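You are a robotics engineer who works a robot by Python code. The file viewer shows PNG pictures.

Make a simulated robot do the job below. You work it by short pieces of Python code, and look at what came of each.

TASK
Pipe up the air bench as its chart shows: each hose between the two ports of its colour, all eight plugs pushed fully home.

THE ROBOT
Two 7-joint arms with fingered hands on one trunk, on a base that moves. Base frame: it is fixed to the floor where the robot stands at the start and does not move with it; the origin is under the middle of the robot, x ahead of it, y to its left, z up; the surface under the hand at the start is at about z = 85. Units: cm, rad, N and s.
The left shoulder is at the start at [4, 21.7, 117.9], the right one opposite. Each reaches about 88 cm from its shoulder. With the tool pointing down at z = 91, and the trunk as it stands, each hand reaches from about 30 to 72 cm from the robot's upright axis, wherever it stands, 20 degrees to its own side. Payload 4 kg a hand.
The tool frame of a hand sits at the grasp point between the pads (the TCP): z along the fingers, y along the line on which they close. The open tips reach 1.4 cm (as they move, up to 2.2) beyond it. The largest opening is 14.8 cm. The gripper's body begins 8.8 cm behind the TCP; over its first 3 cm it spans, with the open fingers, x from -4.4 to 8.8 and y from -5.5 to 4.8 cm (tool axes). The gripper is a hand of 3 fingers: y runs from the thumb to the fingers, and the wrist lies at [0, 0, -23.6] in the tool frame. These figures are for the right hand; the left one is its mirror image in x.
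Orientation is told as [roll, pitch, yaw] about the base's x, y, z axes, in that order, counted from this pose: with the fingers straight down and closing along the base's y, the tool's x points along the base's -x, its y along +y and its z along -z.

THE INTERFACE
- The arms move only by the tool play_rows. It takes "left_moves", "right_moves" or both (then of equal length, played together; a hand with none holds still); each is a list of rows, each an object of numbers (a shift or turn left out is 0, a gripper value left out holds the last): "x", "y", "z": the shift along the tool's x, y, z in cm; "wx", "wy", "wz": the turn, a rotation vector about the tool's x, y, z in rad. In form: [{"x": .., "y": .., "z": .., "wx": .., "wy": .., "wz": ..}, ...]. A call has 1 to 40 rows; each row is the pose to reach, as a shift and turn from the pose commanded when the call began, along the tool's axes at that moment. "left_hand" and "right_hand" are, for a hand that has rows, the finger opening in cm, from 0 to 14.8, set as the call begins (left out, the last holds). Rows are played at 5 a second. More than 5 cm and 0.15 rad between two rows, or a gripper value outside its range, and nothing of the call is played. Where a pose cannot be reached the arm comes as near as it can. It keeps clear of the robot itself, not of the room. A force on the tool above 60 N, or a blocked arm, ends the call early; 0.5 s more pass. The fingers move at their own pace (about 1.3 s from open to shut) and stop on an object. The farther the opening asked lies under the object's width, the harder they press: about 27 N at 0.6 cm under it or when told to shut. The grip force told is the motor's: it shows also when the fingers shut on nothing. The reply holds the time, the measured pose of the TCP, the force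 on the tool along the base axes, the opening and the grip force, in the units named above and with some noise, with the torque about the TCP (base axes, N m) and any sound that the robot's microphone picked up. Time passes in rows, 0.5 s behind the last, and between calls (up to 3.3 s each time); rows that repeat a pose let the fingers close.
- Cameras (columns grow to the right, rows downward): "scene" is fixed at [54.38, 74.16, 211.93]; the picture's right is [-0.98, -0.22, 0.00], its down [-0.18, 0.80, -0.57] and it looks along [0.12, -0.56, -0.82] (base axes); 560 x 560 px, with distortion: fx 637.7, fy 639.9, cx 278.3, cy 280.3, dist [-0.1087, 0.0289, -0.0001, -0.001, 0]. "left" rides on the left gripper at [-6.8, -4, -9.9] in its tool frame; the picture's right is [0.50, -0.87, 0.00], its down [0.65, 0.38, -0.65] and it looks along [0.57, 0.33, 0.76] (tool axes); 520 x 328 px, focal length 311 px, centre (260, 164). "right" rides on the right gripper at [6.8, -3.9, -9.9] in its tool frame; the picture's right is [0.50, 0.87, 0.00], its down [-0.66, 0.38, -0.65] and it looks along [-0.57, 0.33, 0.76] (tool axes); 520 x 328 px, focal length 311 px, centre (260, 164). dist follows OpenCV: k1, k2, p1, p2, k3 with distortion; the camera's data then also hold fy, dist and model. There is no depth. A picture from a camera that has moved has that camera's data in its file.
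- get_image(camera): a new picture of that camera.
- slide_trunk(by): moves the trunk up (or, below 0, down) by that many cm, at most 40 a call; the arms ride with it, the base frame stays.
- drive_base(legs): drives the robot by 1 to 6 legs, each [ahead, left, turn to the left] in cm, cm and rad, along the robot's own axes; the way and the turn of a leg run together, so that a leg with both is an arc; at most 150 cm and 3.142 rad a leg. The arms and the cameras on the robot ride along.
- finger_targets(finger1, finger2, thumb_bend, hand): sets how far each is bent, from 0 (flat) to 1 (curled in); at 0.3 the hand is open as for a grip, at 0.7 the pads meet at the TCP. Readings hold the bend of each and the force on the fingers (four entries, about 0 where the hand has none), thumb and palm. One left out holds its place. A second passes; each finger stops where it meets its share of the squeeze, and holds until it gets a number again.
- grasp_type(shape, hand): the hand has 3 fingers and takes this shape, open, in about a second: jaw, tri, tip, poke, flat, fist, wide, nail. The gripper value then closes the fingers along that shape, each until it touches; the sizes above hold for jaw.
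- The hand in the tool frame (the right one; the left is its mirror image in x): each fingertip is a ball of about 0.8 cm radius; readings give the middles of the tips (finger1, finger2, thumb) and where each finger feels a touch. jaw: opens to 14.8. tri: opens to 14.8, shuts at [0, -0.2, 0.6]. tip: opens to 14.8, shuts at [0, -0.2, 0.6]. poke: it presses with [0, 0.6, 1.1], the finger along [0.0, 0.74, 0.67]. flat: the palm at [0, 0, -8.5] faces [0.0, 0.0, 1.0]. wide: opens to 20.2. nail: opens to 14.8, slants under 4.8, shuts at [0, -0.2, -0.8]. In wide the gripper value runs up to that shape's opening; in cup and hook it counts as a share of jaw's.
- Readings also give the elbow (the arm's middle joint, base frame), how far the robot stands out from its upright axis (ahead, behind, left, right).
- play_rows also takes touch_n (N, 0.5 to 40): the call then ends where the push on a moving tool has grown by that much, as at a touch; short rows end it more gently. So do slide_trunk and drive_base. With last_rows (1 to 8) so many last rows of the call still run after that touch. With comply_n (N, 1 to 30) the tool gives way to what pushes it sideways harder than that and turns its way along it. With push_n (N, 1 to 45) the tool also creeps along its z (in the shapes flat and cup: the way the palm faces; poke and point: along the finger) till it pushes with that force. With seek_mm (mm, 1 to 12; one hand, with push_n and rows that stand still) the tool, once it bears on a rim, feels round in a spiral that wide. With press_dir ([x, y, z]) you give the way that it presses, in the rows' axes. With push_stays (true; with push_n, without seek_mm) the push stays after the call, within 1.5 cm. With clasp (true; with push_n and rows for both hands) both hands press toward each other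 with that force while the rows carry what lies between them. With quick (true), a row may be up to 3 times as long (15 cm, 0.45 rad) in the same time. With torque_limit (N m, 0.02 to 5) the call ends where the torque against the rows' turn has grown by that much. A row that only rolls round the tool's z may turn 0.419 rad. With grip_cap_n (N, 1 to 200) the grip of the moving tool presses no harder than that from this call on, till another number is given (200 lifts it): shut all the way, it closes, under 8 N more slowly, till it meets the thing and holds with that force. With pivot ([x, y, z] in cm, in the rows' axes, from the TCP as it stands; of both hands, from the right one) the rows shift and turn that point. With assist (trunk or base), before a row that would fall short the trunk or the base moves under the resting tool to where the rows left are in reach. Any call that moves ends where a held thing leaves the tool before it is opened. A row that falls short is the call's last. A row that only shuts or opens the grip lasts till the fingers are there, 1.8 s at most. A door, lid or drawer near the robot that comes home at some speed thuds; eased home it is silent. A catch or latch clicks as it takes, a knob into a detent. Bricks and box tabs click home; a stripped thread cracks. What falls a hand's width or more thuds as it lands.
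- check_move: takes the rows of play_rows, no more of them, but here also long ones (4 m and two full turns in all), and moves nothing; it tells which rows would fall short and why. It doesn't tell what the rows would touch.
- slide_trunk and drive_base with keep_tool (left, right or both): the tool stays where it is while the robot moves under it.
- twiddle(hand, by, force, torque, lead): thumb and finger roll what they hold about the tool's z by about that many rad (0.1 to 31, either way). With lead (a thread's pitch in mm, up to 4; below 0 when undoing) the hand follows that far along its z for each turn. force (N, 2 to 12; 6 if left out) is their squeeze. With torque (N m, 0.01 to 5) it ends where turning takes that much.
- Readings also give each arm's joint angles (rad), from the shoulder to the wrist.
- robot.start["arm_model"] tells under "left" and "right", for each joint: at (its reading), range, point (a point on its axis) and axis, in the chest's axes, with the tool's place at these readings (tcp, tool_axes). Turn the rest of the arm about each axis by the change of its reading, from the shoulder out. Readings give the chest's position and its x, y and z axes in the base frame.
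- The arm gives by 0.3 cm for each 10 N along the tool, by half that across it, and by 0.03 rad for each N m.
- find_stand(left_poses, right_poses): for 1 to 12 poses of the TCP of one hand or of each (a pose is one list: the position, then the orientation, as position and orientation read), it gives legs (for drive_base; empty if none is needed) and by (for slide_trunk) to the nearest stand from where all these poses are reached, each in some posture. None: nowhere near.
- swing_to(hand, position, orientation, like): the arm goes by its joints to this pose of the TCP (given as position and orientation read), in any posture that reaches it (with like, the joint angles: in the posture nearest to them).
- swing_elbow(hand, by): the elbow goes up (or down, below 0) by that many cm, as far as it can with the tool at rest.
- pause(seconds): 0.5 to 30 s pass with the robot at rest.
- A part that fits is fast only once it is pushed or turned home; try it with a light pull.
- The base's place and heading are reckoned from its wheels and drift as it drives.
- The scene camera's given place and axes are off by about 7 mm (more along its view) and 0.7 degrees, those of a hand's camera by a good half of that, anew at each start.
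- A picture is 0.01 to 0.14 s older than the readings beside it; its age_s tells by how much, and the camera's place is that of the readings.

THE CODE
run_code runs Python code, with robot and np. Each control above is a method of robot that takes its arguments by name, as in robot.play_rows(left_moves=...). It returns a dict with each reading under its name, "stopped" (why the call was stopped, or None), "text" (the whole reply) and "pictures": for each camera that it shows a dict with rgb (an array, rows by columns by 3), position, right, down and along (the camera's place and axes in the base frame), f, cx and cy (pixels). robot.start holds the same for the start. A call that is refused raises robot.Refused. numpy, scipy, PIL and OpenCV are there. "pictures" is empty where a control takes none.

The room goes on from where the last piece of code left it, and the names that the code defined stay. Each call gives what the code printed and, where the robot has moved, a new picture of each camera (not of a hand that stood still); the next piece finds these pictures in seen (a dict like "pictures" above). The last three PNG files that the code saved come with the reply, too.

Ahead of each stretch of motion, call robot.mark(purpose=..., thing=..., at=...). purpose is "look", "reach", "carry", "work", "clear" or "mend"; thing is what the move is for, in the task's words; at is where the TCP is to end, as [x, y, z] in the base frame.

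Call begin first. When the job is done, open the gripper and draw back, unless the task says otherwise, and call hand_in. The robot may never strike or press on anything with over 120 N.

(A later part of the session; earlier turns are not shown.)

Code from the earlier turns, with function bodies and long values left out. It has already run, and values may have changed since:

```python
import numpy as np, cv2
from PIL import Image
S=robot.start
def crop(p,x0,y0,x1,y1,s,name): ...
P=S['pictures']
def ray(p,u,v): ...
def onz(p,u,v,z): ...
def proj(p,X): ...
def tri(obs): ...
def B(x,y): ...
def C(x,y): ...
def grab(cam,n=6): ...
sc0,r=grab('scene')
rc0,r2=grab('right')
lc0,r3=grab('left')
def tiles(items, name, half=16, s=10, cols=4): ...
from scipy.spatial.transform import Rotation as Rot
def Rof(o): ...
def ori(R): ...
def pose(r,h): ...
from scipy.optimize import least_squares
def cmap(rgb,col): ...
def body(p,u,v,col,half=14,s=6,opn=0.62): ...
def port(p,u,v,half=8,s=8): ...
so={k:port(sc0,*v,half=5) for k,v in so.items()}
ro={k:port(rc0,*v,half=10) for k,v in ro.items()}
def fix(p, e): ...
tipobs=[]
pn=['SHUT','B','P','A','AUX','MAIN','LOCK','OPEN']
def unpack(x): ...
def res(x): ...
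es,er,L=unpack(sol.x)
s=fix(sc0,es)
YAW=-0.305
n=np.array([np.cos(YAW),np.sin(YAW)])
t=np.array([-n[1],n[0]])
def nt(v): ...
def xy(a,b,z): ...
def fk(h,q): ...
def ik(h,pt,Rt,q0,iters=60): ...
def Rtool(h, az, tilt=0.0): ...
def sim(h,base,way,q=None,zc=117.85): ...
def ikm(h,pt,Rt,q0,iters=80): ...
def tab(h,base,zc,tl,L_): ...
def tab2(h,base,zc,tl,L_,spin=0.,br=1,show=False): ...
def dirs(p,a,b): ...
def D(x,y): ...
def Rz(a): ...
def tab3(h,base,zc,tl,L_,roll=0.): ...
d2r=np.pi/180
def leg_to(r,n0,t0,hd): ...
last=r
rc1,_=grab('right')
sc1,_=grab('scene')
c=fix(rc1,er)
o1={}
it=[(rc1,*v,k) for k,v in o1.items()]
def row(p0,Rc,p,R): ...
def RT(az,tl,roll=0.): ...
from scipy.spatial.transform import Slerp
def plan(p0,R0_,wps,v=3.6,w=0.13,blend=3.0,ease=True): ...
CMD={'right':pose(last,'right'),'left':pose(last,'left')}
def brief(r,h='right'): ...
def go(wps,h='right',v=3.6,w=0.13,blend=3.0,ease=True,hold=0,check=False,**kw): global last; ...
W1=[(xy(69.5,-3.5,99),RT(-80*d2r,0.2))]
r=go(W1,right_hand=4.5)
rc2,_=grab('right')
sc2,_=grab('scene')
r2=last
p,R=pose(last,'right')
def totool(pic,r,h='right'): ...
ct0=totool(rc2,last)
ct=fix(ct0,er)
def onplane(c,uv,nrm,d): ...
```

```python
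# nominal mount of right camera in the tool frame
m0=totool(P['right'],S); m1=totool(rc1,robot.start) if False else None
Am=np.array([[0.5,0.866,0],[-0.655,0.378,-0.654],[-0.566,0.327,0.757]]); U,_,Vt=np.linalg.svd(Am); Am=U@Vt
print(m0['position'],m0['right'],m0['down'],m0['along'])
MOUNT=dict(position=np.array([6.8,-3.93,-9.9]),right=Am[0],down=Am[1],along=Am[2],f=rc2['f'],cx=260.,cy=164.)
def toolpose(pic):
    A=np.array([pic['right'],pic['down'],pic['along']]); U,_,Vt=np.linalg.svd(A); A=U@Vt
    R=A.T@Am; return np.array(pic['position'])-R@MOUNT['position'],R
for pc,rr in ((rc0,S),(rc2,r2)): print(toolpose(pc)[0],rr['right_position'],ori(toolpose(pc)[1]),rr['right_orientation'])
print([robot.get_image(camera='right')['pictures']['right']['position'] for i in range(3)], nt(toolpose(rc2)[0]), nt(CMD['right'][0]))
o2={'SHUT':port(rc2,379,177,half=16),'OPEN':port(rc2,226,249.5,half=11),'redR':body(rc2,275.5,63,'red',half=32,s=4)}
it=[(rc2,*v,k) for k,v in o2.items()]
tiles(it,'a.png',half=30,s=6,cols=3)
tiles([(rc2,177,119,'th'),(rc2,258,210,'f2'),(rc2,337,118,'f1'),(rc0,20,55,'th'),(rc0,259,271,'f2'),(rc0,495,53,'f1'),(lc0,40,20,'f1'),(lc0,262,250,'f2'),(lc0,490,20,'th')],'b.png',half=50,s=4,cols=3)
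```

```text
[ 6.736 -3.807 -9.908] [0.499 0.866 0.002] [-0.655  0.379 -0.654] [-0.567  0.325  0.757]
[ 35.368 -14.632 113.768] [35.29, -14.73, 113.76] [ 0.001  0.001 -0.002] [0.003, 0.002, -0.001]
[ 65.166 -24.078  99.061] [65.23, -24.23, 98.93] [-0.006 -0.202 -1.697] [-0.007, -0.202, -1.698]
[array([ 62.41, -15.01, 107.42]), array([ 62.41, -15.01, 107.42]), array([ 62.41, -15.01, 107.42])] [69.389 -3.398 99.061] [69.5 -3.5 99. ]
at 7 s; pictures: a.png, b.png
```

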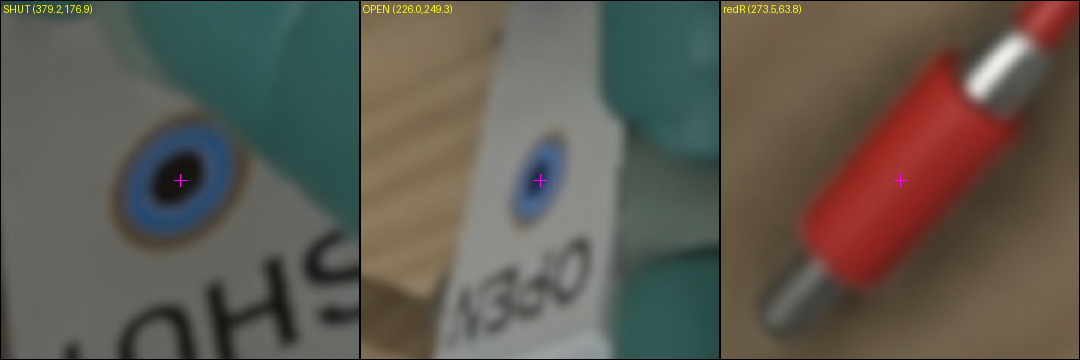

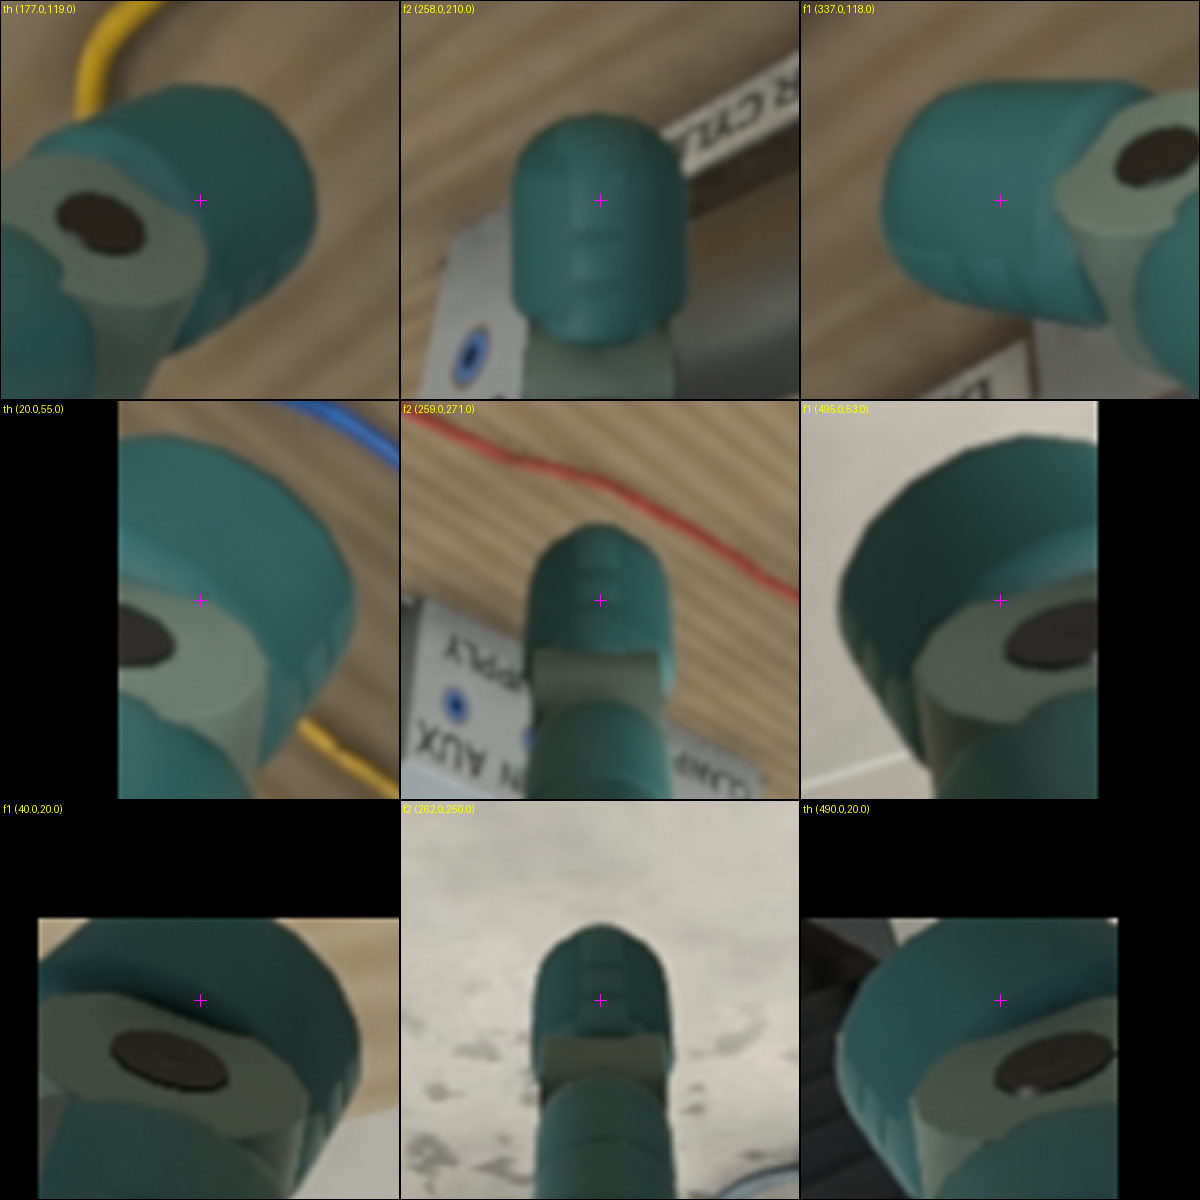

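```python
def avgpose(pic,r,cmd=None):
    a=[toolpose(pic),pose(r,'right')]+([cmd] if cmd is not None else [])
    return np.mean([x[0] for x in a],0),Rot.from_matrix([x[1] for x in a]).mean().as_matrix()
def hcam(p,R,e):
    m=fix(MOUNT,e); q=dict(m); q['position']=p+R@m['position']
    for k in ('right','down','along'): q[k]=R@m[k]
    return q
r1={'right_position':[55.66,4.51,113.88],'right_orientation':[0.003,0.001,-0.107]}
VIEWS=[dict(pose=avgpose(rc0,S),stand=0,obs=dict(ro)),dict(pose=avgpose(rc1,r1),stand=1,obs=dict(o1)),dict(pose=avgpose(rc2,r2,CMD['right']),stand=1,obs=dict(o2))]
STIPS=[(0,X,uv) for X,uv in tipobs]
p,R=pose(r1,'right')
STIPS+=[(1,p+R@np.array([7.06,4.08,.61]),np.array([388.4,298.9])),(1,p+R@np.array([-7.07,4.15,.6]),np.array([312.4,278.0]))]
SO=dict(so); REF=1; NST=2
TOUCH=[]   # (stand, landmark or 'table', value)
def solveBA(verbose=True):
    global es,er,L,DR,BA,ZP,ZG,FACE
    gn_=sorted({k for v in VIEWS for k in v['obs'] if k not in pn}|{k for k in SO if k not in pn})
    nv=len(VIEWS); i_dr=18; i_p=i_dr+3*NST; i_g=i_p+len(pn); i_v=i_g+2*len(gn_)
    def unp(x):
        Lm={}; a=YAW+x[15]; nn=np.array([np.cos(a),np.sin(a)]); tt=np.array([-nn[1],nn[0]])
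        for i,k in enumerate(pn): Lm[k]=np.r_[x[14]*nn+x[i_p+i]*tt,x[12]]
        for i,k in enumerate(gn_): Lm[k]=np.r_[x[i_g+2*i:i_g+2*i+2],x[13]]
        return Lm
    def dr(x,st,p,R=None):
        d=x[i_dr+3*st:i_dr+3*st+3]; c0=np.array([70.,0,0]); Q=Rz(d[2]); p=Q@(p-c0)+c0+np.r_[d[:2],0]
        return p if R is None else (p,Q@R)
    def f(x):
        Lm=unp(x); s=fix(sc0,x[:6]); o=[x[:6]/np.array([.7,.7,1.2,.012,.012,.012]),x[6:12]/np.array([.45,.45,.45,.007,.007,.007]),[(x[16]-0.5)/0.4,x[17]/0.01]]
        for st in range(NST): o.append(x[i_dr+3*st:i_dr+3*st+3]/(np.array([1.,1.,.012]) if st!=REF else 1e-4))
        for st,X,uv in STIPS: o.append((proj(s,dr(x,st,X+np.array([0,0,x[16]])))-uv)/0.8)
        for k,uv in SO.items(): o.append((proj(s,Lm[k])-uv)/0.35)
        for j,v in enumerate(VIEWS):
            e=x[i_v+6*j:i_v+6*j+6]; o.append(e/np.array([.05,.05,.05,.002,.002,.002]))
            p,R=dr(x,v['stand'],v['pose'][0]+e[:3],Rot.from_rotvec(e[3:]).as_matrix()@v['pose'][1]); c=hcam(p,R,x[6:12]); c['f']=c['f']*(1+x[17]*0)
            for k,uv in v['obs'].items(): o.append((proj(c,Lm[k])-uv)/(0.4 if k in pn else 0.7))
        for fn in TOUCH: o.append(fn(x,Lm))
        return np.concatenate(o)
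    x0=np.r_[es,er,91.3,86.9,82.87,0,0.5,0,np.zeros(3*NST),[L[k][:2]@t for k in pn],np.concatenate([L[k][:2] for k in gn_]),np.zeros(6*nv)]
    BA=least_squares(f,x0,x_scale='jac'); x=BA.x; es,er=x[:6],x[6:12]; L.update(unp(x)); DR=x[i_dr:i_p].reshape(-1,3); ZP,ZG=x[12],x[13]; FACE=(x[14],x[15])
    sd=np.sqrt(np.diag(np.linalg.pinv(BA.jac.T@BA.jac)))
    if verbose:
        print('cost',round(BA.cost,1),'n',len(BA.fun)-len(x),'maxres',np.abs(BA.fun).max().round(1),'\nes',es,'\ner',er,'+-',sd[6:12],'\nzport,zplug,face,dyaw,tipoff',x[12:17],'+-',sd[12:17],'\ndrift',DR)
        print({k:nt(L[k]).round(2).tolist() for k in pn+gn_})
solveBA()
ct=fix(MOUNT,er)
for tp in r2['right_fingertips']+S['right_fingertips']: print(tp,proj(ct,tp))
```

```text
cost 10.5 n 56 maxres 1.6 
es [ 0.127  0.282  0.657 -0.014 -0.006  0.006] 
er [-0.139 -0.044  0.268  0.004  0.     0.006] +- [0.179 0.272 0.237 0.002 0.004 0.003] 
zport,zplug,face,dyaw,tipoff [91.243 86.85  82.968 -0.002  0.736] +- [0.373 0.368 0.134 0.003 0.288] 
drift [[-0.028  0.148 -0.001]
 [ 0.    -0.    -0.   ]]
{'SHUT': [82.96, -6.2, 91.24], 'B': [82.98, 8.48, 91.24], 'P': [82.99, 13.62, 91.24], 'A': [83.0, 18.78, 91.24], 'AUX': [83.03, 33.5, 91.24], 'MAIN': [83.04, 39.47, 91.24], 'LOCK': [83.07, 55.37, 91.24], 'OPEN': [82.92, -28.0, 91.24], 'blueL': [46.78, 25.88, 86.85], 'blueR': [58.84, -28.88, 86.85], 'greenL': [42.43, 39.67, 86.85], 'greenR': [42.64, -12.87, 86.85], 'redL': [67.53, 59.17, 86.85], 'redR': [71.59, -6.64, 86.85], 'yellowL': [67.18, 3.54, 86.85], 'yellowR': [65.75, -44.63, 86.85]}
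[2.6, 1.44, 0.62] [330.384 110.85 ]
[-2.63, 1.48, 0.62] [262.431 194.486]
[0.02, -3.12, 0.58] [192.213 111.183]
[7.06, 4.08, 0.61] [479.749  42.462]
[-7.07, 4.15, 0.6] [263.962 256.509]
[-0.01, -8.24, 0.51] [42.86  45.012]
at 7 s; pictures: none, as the robot has not moved
```

```python
r=robot.finger_targets(hand='right',finger1=0.69,finger2=0.69,thumb_bend=0.545); last=r; brief(r)
rc3,_=grab('right'); sc3,_=grab('scene'); r3=r
crop(rc3,0,0,520,328,3,'c.png'); crop(sc3,280,130,380,230,10,'b.png')
```

```text
t 8.0 stopped None | nt [69.5  -3.51 98.93] ori [ -0.4 -11.5 -79.8] F(nt) [-0.3 -0.9 -0.2] T [-0.03  0.02  0.01]
  gap 2.88 grip 0.1 bend [0.68, 0.68, 0.54] ff [0.1, 0.1, 0.0, 0.0, 0.0, 0.1] tips [[0.9, 0.5, 0.62], [-0.92, 0.51, 0.62], [-0.03, -3.74, 0.53]] q [ 1.6   1.07 -1.47  1.74 -2.53  2.3   2.97] elbow [ 48. -18. 119.] chest z 117.75
  > right_mean force: [0.01, -0.06, -0.11]
at 8 s; pictures: scene, right, c.png, b.png
```

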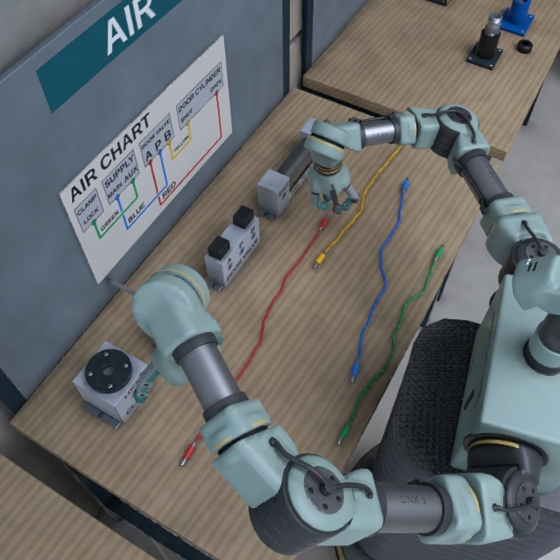

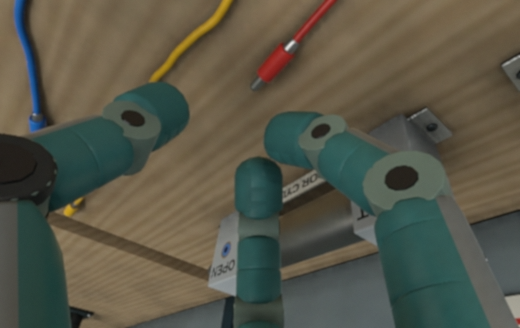

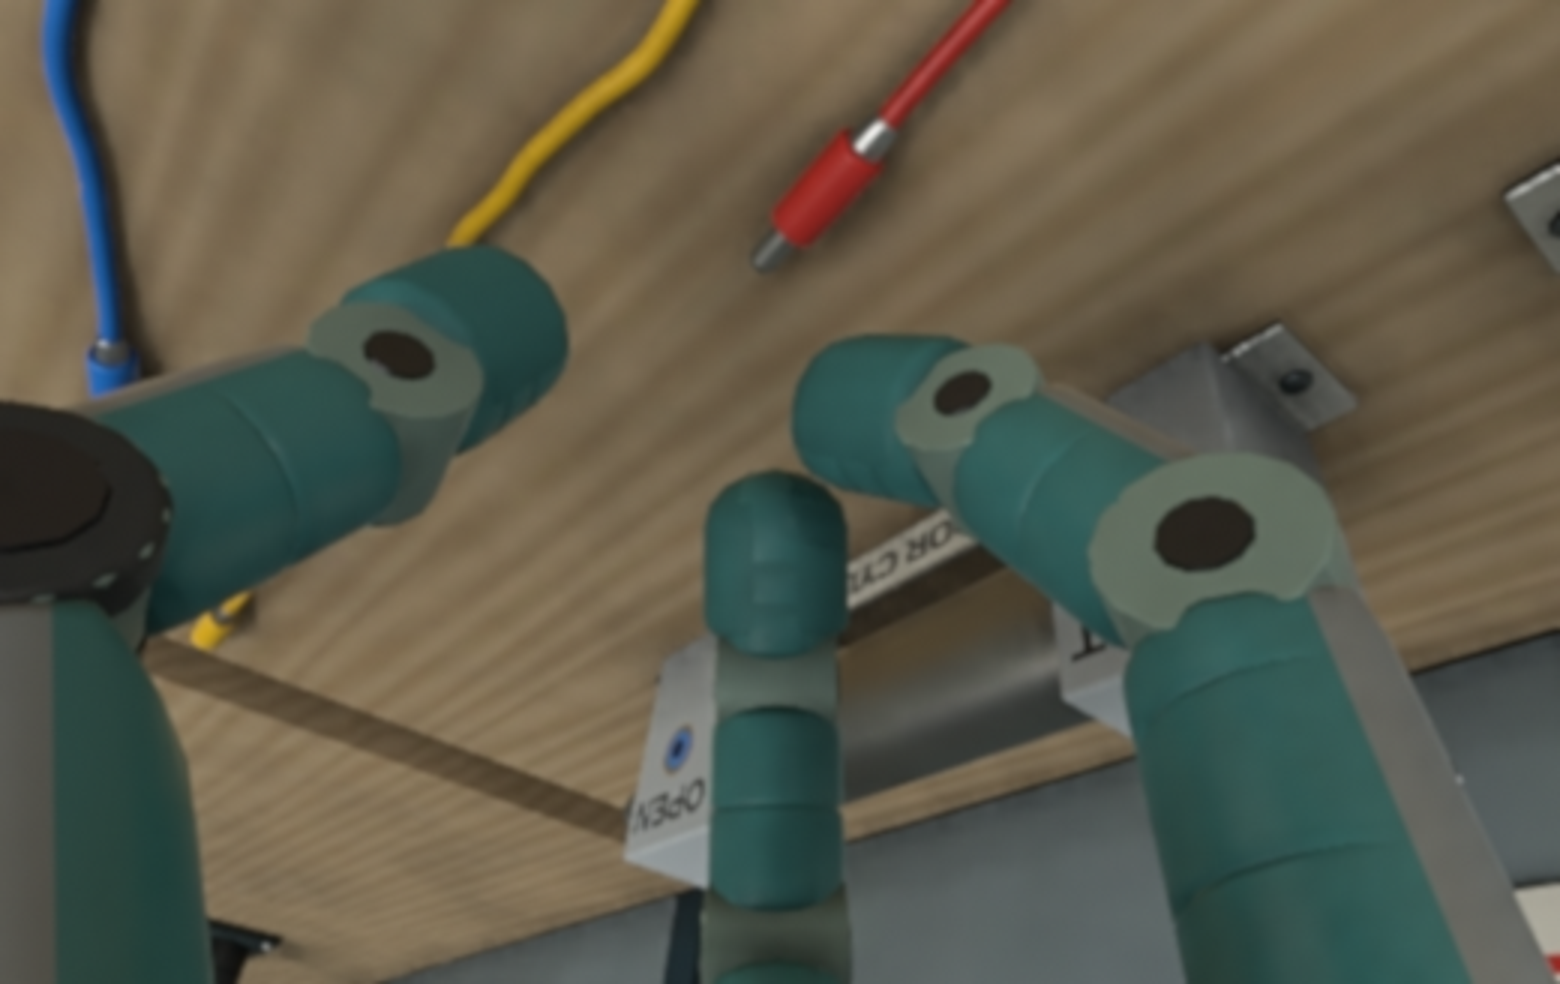

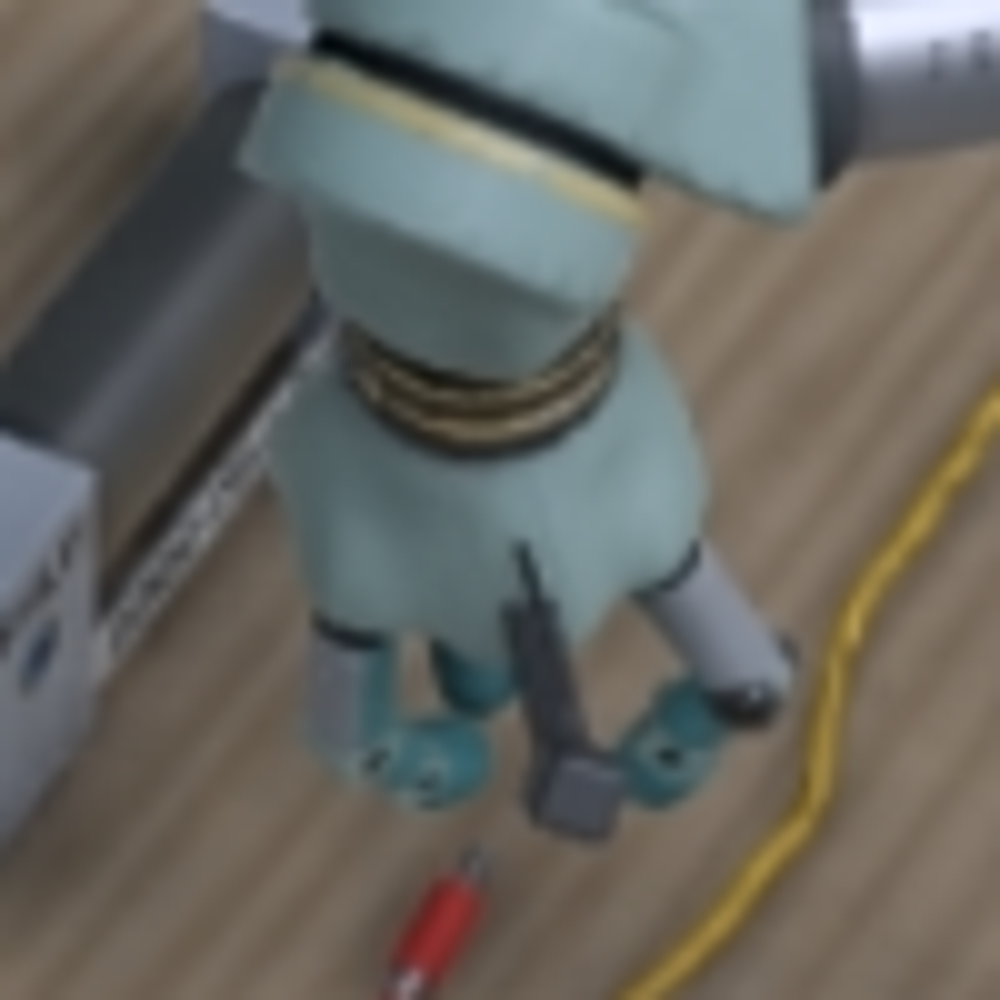

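```python
def fingerline(k,r_):  # visual tip centre: d cm up the distal link from the reported middle
    pass
FT=[(r2['right_fingertips'],[(337,118),(258,210),(177,119)],[30,30,20]),(S['right_fingertips'],[(495,53),(259,271),(20,55)],[0,0,-10]),(r3['right_fingertips'],[(290,138),(258.4,180),(161,109)],[36,36,18])]
def tipres(x,Lm):
    c=fix(MOUNT,x[6:12]); o=[]
    for tips,uvs,sl in FT:
        for tp,uv,a in zip(tips,uvs,sl):
            tp=np.array(tp); e=np.r_[tp[:2]/np.linalg.norm(tp[:2]),0]; X=tp+x[16]*(e*np.sin(a*d2r)-np.array([0,0,1])*np.cos(a*d2r))
            o+=list((proj(c,X)-np.array(uv))/np.array([1.0 if abs(uv[0]-260)<5 else 3.5,4.]))
    return np.array(o)
TOUCH=[tipres]; solveBA(); print(tipres(BA.x,L).round(1))
ct=fix(MOUNT,er)
e=np.array([np.cos(np.pi/6),.5,0]); nn=np.array([.5,-np.cos(np.pi/6),0])
for off in (0.8,1.0):
    for uv in [(377,107),(472,163),(320.5,130.5),(401.5,177.5)]:
        X=onplane(ct,uv,nn,off); print('f1 r,z',round(X@e,2),round(X[2],2))
c2=hcam(*VIEWS[2]['pose'],er); n3=np.r_[n,0]
print('SHUT top corner',nt(onplane(c2,D(1063,696),n3,FACE[0])),'OPEN top',nt(onplane(c2,D(627,857),n3,FACE[0])),'bottom',nt(onplane(c2,D(664,662),n3,FACE[0])))
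print('ring',[nt(onplane(c2,(379.2-30+a/6,176.9-30+b/6),n3,FACE[0])).round(2) for a,b in [(122,240),(238,118),(135,150),(222,218),(160,202),(196,155)]])
c1=hcam(*VIEWS[1]['pose'],er)
crop(rc1,20,100,330,328,5,'a.png')
def E(a,b): return (273.5-30+(a-720)/6,63.8-30+b/6)
for nm,ab in dict(tip=(783,318),front=(835,256),rear=(985,92),fer=(1025,42),l=(868,135),r=(945,205),nl=(785,275),nr=(825,310)).items(): print(nm,nt(onz(c2,*E(*ab),ZG)))
```

```text
cost 16.5 n 74 maxres 1.8 
es [ 0.19   0.108  0.714 -0.016 -0.007  0.003] 
er [ 0.089 -0.17   0.5    0.003 -0.002  0.003] +- [0.049 0.089 0.11  0.002 0.003 0.002] 
zport,zplug,face,dyaw,tipoff [91.068 86.659 83.024  0.     0.647] +- [0.181 0.189 0.123 0.003 0.116] 
drift [[ 0.009  0.089 -0.   ]
 [ 0.     0.    -0.   ]]
{'SHUT': [83.03, -6.08, 91.07], 'B': [83.02, 8.61, 91.07], 'P': [83.02, 13.75, 91.07], 'A': [83.02, 18.91, 91.07], 'AUX': [83.01, 33.63, 91.07], 'MAIN': [83.01, 39.6, 91.07], 'LOCK': [83.01, 55.48, 91.07], 'OPEN': [83.03, -27.82, 91.07], 'blueL': [46.77, 25.88, 86.66], 'blueR': [58.97, -28.81, 86.66], 'greenL': [42.41, 39.67, 86.66], 'greenR': [42.73, -12.89, 86.66], 'redL': [67.47, 59.23, 86.66], 'redR': [71.72, -6.56, 86.66], 'yellowL': [67.23, 3.62, 86.66], 'yellowR': [65.91, -44.51, 86.66]}
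[ 0.1 -0.2  0.   0.3 -0.2  0.1 -1.3 -0.4  1.4 -0.3  1.1  0.   0.1  0.3 -0.5  0.2 -0.5  1.3]
f1 r,z 4.52 -1.38
f1 r,z 5.58 -4.54
f1 r,z 2.75 -1.29
f1 r,z 4.25 -4.26
f1 r,z 4.5 -1.66
f1 r,z 5.53 -4.71
f1 r,z 2.79 -1.57
f1 r,z 4.24 -4.44
SHUT top corner [83.024 -8.969 94.915] OPEN top [ 83.024 -30.4    94.964] bottom [ 83.024 -30.648  85.926]
ring [array([83.02, -7.09, 91.56]), array([83.02, -5.16, 90.52]), array([83.02, -6.69, 90.23]), array([83.02, -5.64, 91.91]), array([83.02, -6.45, 91.24]), array([83.02, -5.83, 90.78])]
tip [71.982 -9.177 86.659]
front [71.87  -7.964 86.659]
rear [71.712 -5.013 86.659]
fer [71.62  -4.252 86.659]
l [71.067 -6.376 86.659]
r [72.391 -6.452 86.659]
nl [71.582 -8.633 86.659]
nr [72.305 -8.693 86.659]
at 8 s; pictures: a.png
```

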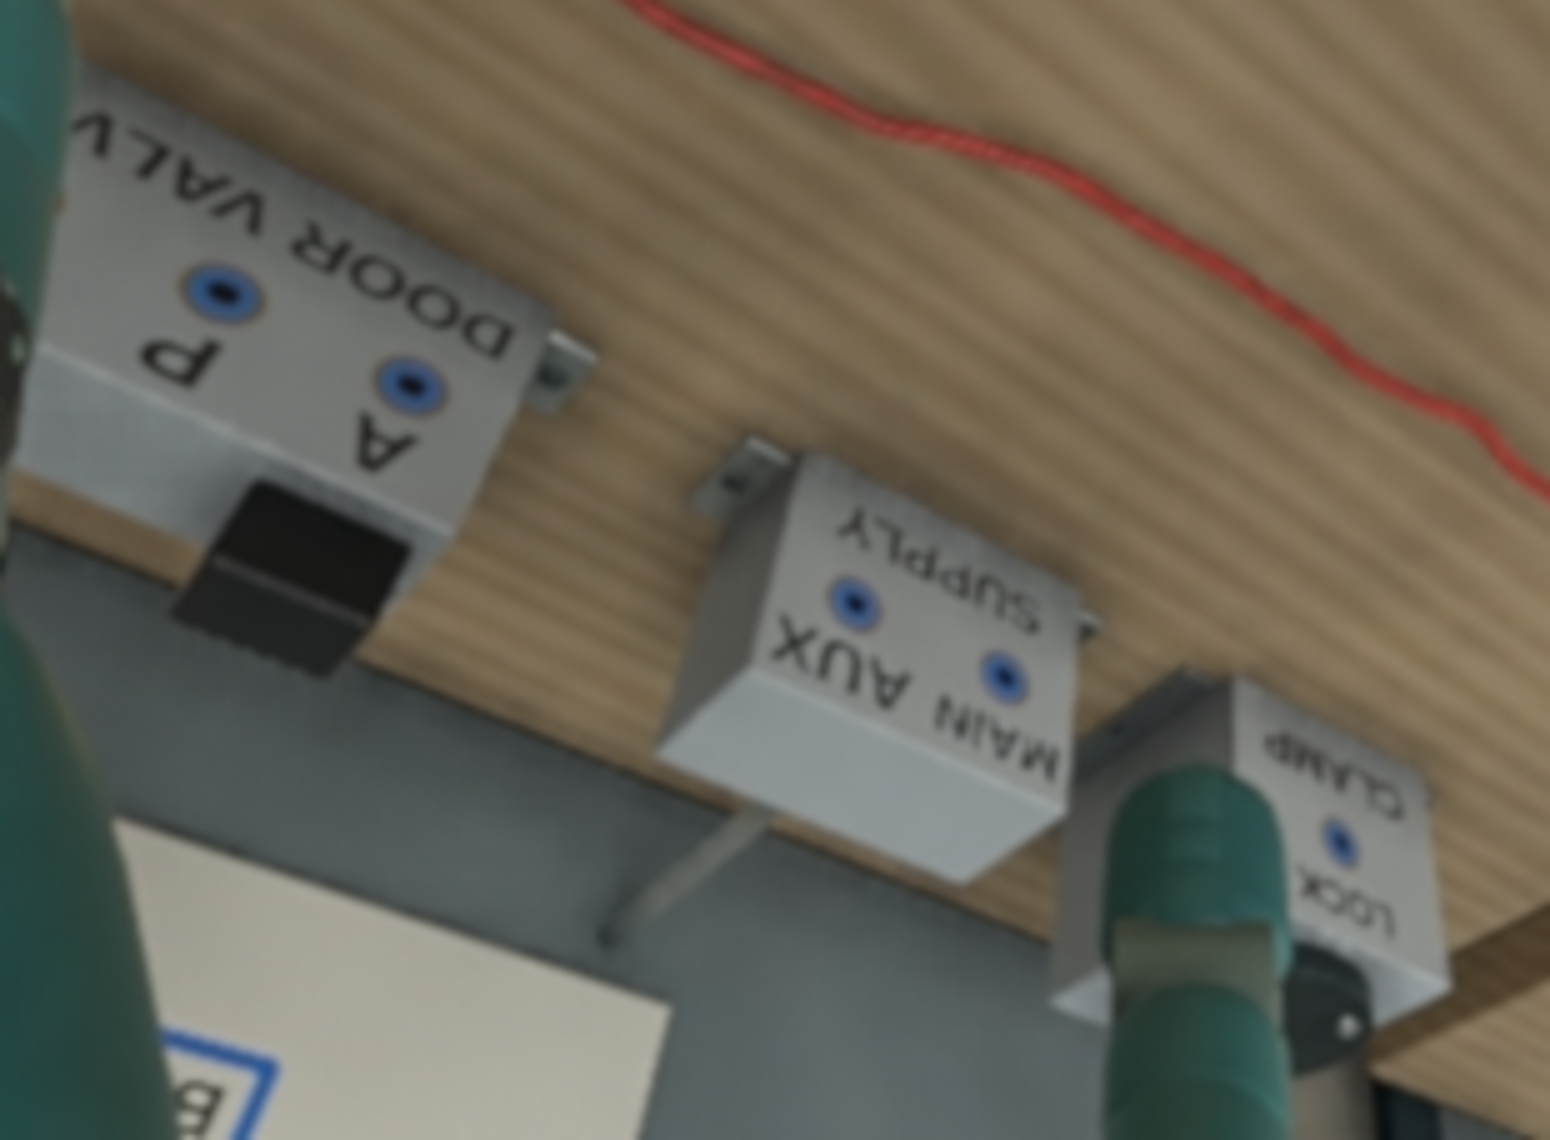

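```python
TL=24*d2r; RL=5.5*d2r
def gripin(tl=TL,rl=RL,back=2.5,lat=1.5,sp=0.9):
    # plug body-front point in the tool frame, for a plug lying level; rear tip 0.8 over the table
    Rp=Rot.from_euler('x',rl).as_matrix()@Rtool('right',0,tl)   # tool -> plug axes (fwd,left,up)
    mid=Rp@np.array([0,0.5,0.62]); rear=Rp@np.array([sp,0.5,0.62])
    return Rp.T@np.array([mid[0]+back,mid[1]-lat,rear[2]-0.1])
def at_front(Fw,az,tl=TL,rl=RL,g=None):
    R=RT(az,tl,rl); g=gripin(tl,rl) if g is None else g
    return np.array(Fw)-R@g,R
az=-85.8*d2r; Fr=xy(71.85,-8.0,ZG)
pg,Rg=at_front(Fr,az,g=gripin(lat=1.95)); print(nt(pg),gripin())
up=np.array([0,0,1.])
go([(pg+3*up,Rg),(pg,Rg)],check=True)
pi_,Ri=at_front(L['OPEN'],0)
go([(pg+3*up,Rg),(pg,Rg),(pg+6*up,Rg),(pi_-4*n3,Ri),(pi_,Ri)],check=True)
```

```text
[73.043 -5.153 87.639] [-2.154 -1.038  1.928]
6 right hand would fall short: row 4, 5, 6 (row 4: joint 5, 7 at its end (1 is at the shoulder); short by 2.0 cm and 0.052 rad; another posture of the arm reaches the last pose; with assist the robot looks for a place from which the rows are in reach)
right fingertips at the last pose, as now bent (base frame): [[68.7, -26.5, 86.9], [68.3, -28.1, 87.6], [64.4, -26.3, 86.8]]
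20 right hand would fall short: row 4, 5, 6 (row 4: joint 5, 7 at its end (1 is at the shoulder); short by 3.1 cm and 0.07 rad; another posture of the arm reaches the last pose; with assist the robot looks for a place from which the rows are in reach)
right fingertips at the last pose, as now bent (base frame): [[68.0, -49.1, 91.3], [69.6, -49.6, 92.1], [67.5, -53.3, 91.3]]
at 8 s; pictures: scene
```

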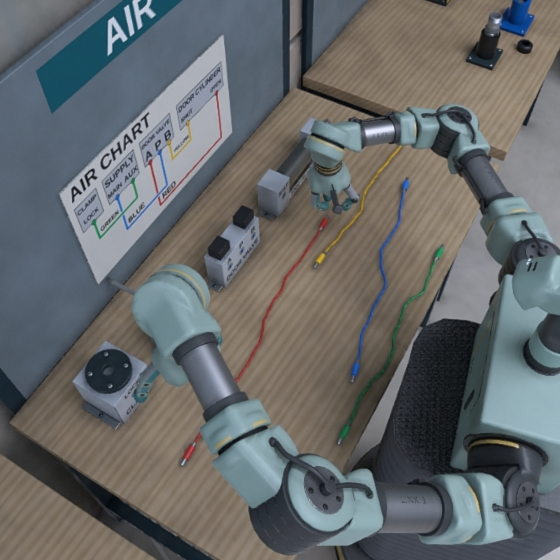

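```python
def chk(wps,dz=0.,dnt=(0,0)):
    p0,Rc=CMD['right']; off=np.array([0,0,-dz])-xy(dnt[0],dnt[1],0)
    pl=plan(p0,Rc,[(a+off,b) for a,b in wps]); rows=[row(p0,Rc,a,b) for a,b in pl]
    return robot.check_move(right_moves=rows[:40])['text'].split('\n')[0][:170]
for dz in (0,-5,-8,-11):
  for azd,rl in ((-85.8,5.5),(-85.8,9),(-81,5.5),(-81,9)):
    pg,Rg=at_front(Fr,azd*d2r,rl=rl*d2r,g=gripin(rl=rl*d2r,lat=1.95))
    print(dz,azd,rl,chk([(pg+3*up,Rg),(pg,Rg)],dz))
```

```text
0 -85.8 5.5 right hand would fall short: row 4, 5, 6 (row 4: joint 5, 7 at its end (1 is at the shoulder); short by 2.0 cm and 0.052 rad; another posture of the arm reaches the last 
0 -85.8 9 right hand would fall short: row 3, 4, 5, 6 (row 3: joint 5, 7 at its end (1 is at the shoulder); short by 0.5 cm and 0.017 rad; another posture of the arm reaches the la
0 -81 5.5 right hand would fall short: row 4, 5, 6 (row 4: joint 5, 7 at its end (1 is at the shoulder); short by 1.0 cm and 0.035 rad; another posture of the arm reaches the last 
0 -81 9 right hand would fall short: row 4, 5, 6 (row 4: joint 5, 7 at its end (1 is at the shoulder); short by 2.7 cm and 0.07 rad; another posture of the arm reaches the last p
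-5 -85.8 5.5 right hand would fall short: row 4, 5 (row 4: joint 5, 7 at its end (1 is at the shoulder); short by 1.7 cm and 0.035 rad; another posture of the arm reaches the last pos
-5 -85.8 9 right hand would fall short: row 3, 4, 5 (row 3: joint 5, 7 at its end (1 is at the shoulder); short by 0.7 cm and 0.035 rad; another posture of the arm reaches the last 
-5 -81 5.5 right hand would fall short: row 4, 5 (row 4: joint 5, 7 at its end (1 is at the shoulder); short by 0.6 cm and 0.017 rad; another posture of the arm reaches the last pos
-5 -81 9 right hand would fall short: row 4, 5 (row 4: joint 5, 7 at its end (1 is at the shoulder); short by 2.2 cm and 0.052 rad; another posture of the arm reaches the last pos
-8 -85.8 5.5 right hand would fall short: row 5 (row 5: joint 5, 7 at its end (1 is at the shoulder); short by 1.1 cm and 0.017 rad; another posture of the arm reaches the last pose; 
-8 -85.8 9 right hand would fall short: row 4, 5 (row 4: joint 5, 7 at its end (1 is at the shoulder); short by 1.7 cm and 0.052 rad; another posture of the arm reaches the last pos
-8 -81 5.5 every row is in reach
-8 -81 9 right hand would fall short: row 4, 5 (row 4: joint 5, 7 at its end (1 is at the shoulder); short by 0.8 cm and 0.017 rad; another posture of the arm reaches the last pos
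-11 -85.8 5.5 every row is in reach
-11 -85.8 9 right hand would fall short: row 4, 5 (row 4: joint 5, 7 at its end (1 is at the shoulder); short by 0.5 cm and 0.017 rad; another posture of the arm reaches the last pos
-11 -81 5.5 every row is in reach
-11 -81 9 every row is in reach
at 8 s; pictures: scene
```

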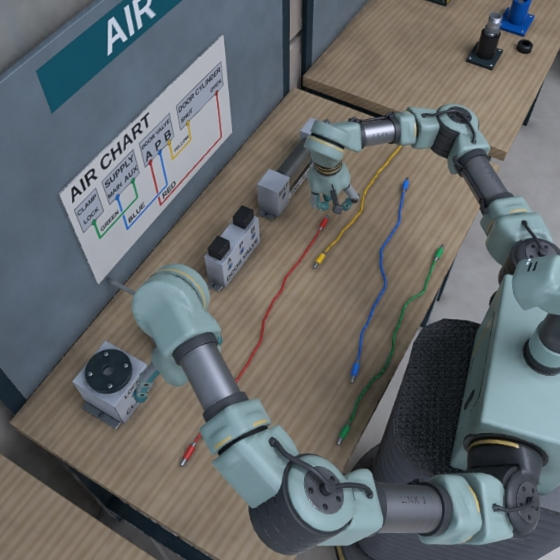

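```python
crop(sc3,330,220,560,560,3.5,'a.png')
s=fix(sc0,es); bx,by,bh=last['robot x, y, heading']
for z in (90,96,102,108):
    o=[]
    for uv in [(432,324),(475,321),(372,462),(380,440),(405,375),(422,332)]:
        X=onz(s,*uv,z); o.append(((Rz(-bh)@(X-np.array([bx,by,0])))[:2].round(0).tolist(),round(float(nt(X)[0]),1)))
    print(z,o)
for uv in [(433,293),(400,372),(380,420),(350,465),(465,190)]: print('edge',nt(onz(s,*uv,85.95)))
```

```text
90 [([18.0, -23.0], 36.4), ([9.0, -27.0], 28.3), ([23.0, 11.0], 34.5), ([22.0, 6.0], 35.1), ([21.0, -9.0], 36.5), ([19.0, -21.0], 37.5)]
96 [([18.0, -19.0], 36.0), ([10.0, -23.0], 28.3), ([23.0, 13.0], 34.2), ([22.0, 8.0], 34.8), ([21.0, -6.0], 36.2), ([20.0, -17.0], 37.1)]
102 [([19.0, -16.0], 35.7), ([10.0, -19.0], 28.4), ([23.0, 15.0], 34.0), ([23.0, 11.0], 34.5), ([21.0, -3.0], 35.9), ([20.0, -13.0], 36.7)]
108 [([19.0, -12.0], 35.4), ([11.0, -15.0], 28.5), ([23.0, 17.0], 33.8), ([23.0, 13.0], 34.2), ([22.0, 0.0], 35.5), ([20.0, -10.0], 36.3)]
edge [39.623 -1.178 85.95 ]
edge [38.027 21.4   85.95 ]
edge [37.1   33.535 85.95 ]
edge [38.223 45.15  85.95 ]
edge [ 44.512 -35.72   85.95 ]
at 8 s; pictures: a.png
```

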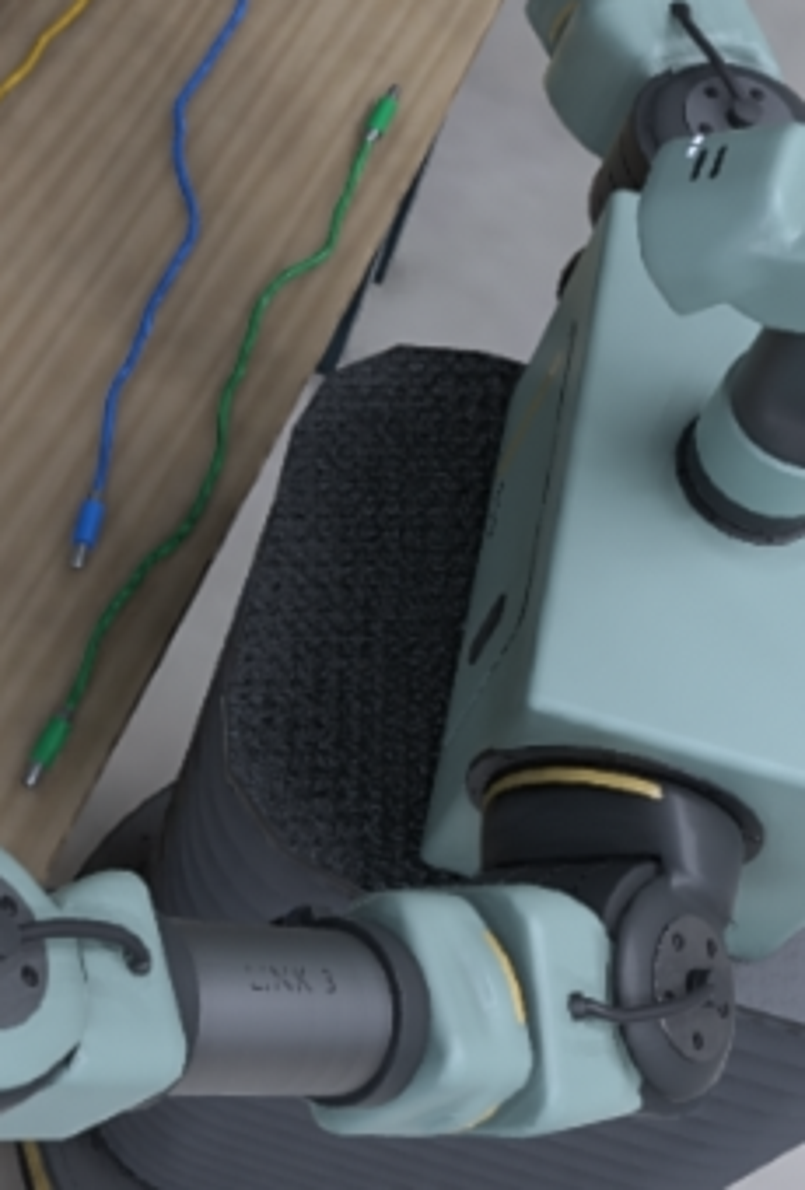

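```python
for uv in [(472.9,220),(452.9,265.7),(421.4,325.7),(387.1,382.9),(344.3,468.6)]: print('edge',nt(onz(s,*uv,85.95)))
print('corner',nt(onz(s,414.3,341.4,103)))
r=robot.slide_trunk(by=-13,keep_tool='right'); last=r; brief(r); print(r['left_position'])
CMD['right']=pose(r,'right'); CMD['left']=pose(r,'left')
pg,Rg=at_front(Fr,-85.8*d2r,g=gripin(lat=1.95))
print(chk([(pg+3*up,Rg),(pg-0.5*up,Rg)]))
print(chk([(pg+3*up,Rg),(pg,Rg),(pg+6*up,Rg),(pi_-4*n3,Ri),(pi_,Ri)]))
```

```text
edge [ 39.112 -27.016  85.95 ]
edge [ 38.395 -10.938  85.95 ]
edge [38.536  8.374 85.95 ]
edge [39.386 25.139 85.95 ]
edge [38.881 46.369 85.95 ]
corner [ 37.144  22.945 103.   ]
t 10.6 stopped None | nt [69.39 -3.6  99.15] ori [ -0.4 -11.5 -79.8] F(nt) [-0.5  0.5  0. ] T [ 0.01 -0.03 -0.03]
  gap 2.85 grip 0.0 bend [0.69, 0.69, 0.54] ff [0.0, 0.0, 0.0, 0.0, 0.0, 0.0] tips [[0.9, 0.5, 0.62], [-0.92, 0.51, 0.62], [-0.03, -3.74, 0.53]] q [ 2.01  1.   -1.65  1.61 -2.54  2.58  2.69] elbow [ 49. -17. 114.] chest z 104.99
[76.19, 37.18, 109.94]
every row is in reach
every row is in reach
at 11 s; pictures: scene, left
```

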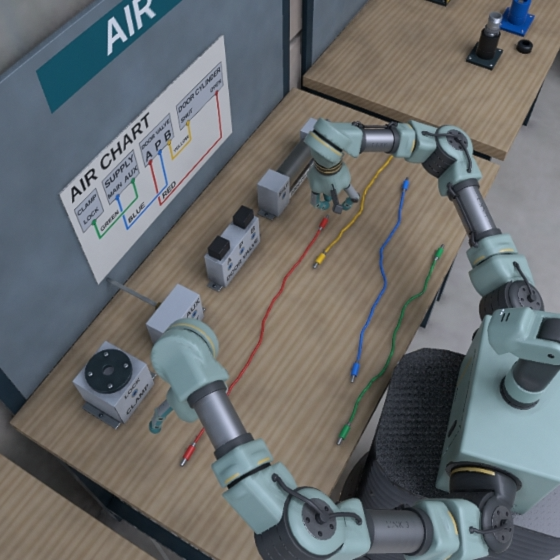

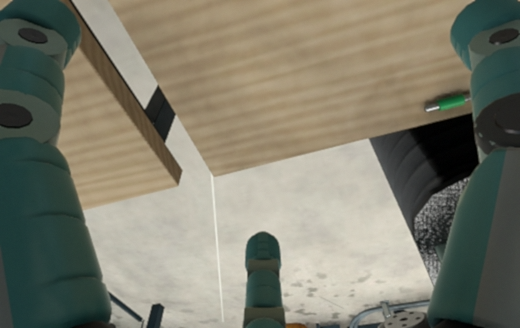

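```python
r=go([(pg+2.2*up,Rg)],v=3.0,w=0.1)
def look(n_=4):
    pic,_=grab('right',n_); pr=avgpose(pic,last,CMD['right']); return pic,pr,hcam(*pr,er)
def cyl(c,F,a,s0,s1,rad):
    # outline (convex hull) of a cylinder from s0 to s1 along a, measured from point F
    b=np.cross(a,[0.3,0.2,0.9]); b/=np.linalg.norm(b); d=np.cross(a,b); th=np.linspace(0,2*np.pi,36,endpoint=False)
    return [np.array([proj(c,F+a*s_+rad*(b*np.cos(u)+d*np.sin(u))) for u in th]) for s_ in (s0,s1)]
BL,BR,NL,NR,FL,FRr=3.0,0.7,1.5,0.35,0.8,0.42
def overlay(pic,c,plugs,name,box=None,s=6,pts=()):
    if box is None:
        u,v=proj(c,plugs[0][0]-plugs[0][1]*1.0); box=(int(u)-90,int(v)-75,int(u)+90,int(v)+75)
    x0,y0,x1,y1=box; M=np.array([[1/s,0,x0+0.5/s],[0,1/s,y0+0.5/s]])
    im=cv2.warpAffine(pic['rgb'],M,((x1-x0)*s,(y1-y0)*s),flags=cv2.INTER_CUBIC|cv2.WARP_INVERSE_MAP)
    im=np.clip(255*(im/255.)**0.75,0,255).astype(np.uint8)
    T=lambda q:((q-np.array([x0,y0]))*s-0.5).round().astype(np.int32)
    for F,a in plugs:
        for s0,s1,rad in ((0,-BL,BR),(0,NL,NR),(-BL,-BL-FL,FRr)):
            A,B_=cyl(c,F,a,s0,s1,rad); cv2.polylines(im,[cv2.convexHull(T(np.vstack([A,B_])))],True,(0,255,255),1,cv2.LINE_AA)
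    for X in pts:
        q=T(proj(c,X)); cv2.drawMarker(im,(int(q[0]),int(q[1])),(255,0,255),cv2.MARKER_CROSS,14,1)
    Image.fromarray(im).save(name)
def adir(az,el=0.): return Rz(YAW+az)@np.array([np.cos(el),0,np.sin(el)])
pic4,pr4,c4=look()
overlay(pic4,c4,[(Fr,adir(-85.8*d2r))],'a.png')
```

```text
t 12.2 stopped None | nt [73.1  -5.11 89.82] ori [  6.2 -23.9 -88.6] F(nt) [-0.3 -0.1 -0.6] T [-0.03 -0.01  0.02]
  gap 2.85 grip 0.2 bend [0.69, 0.69, 0.54] ff [0.1, 0.0, 0.0, 0.1, 0.0, 0.1] tips [[0.9, 0.5, 0.62], [-0.92, 0.51, 0.62], [-0.03, -3.74, 0.53]] q [ 1.77  0.97 -1.66  1.68 -2.71  2.38  3.03] elbow [ 50. -16. 109.] chest z 105.03
  > right joints allow a turn about the tool's z of: [0.0, -6.283]
at 12 s; pictures: scene, right, a.png
```

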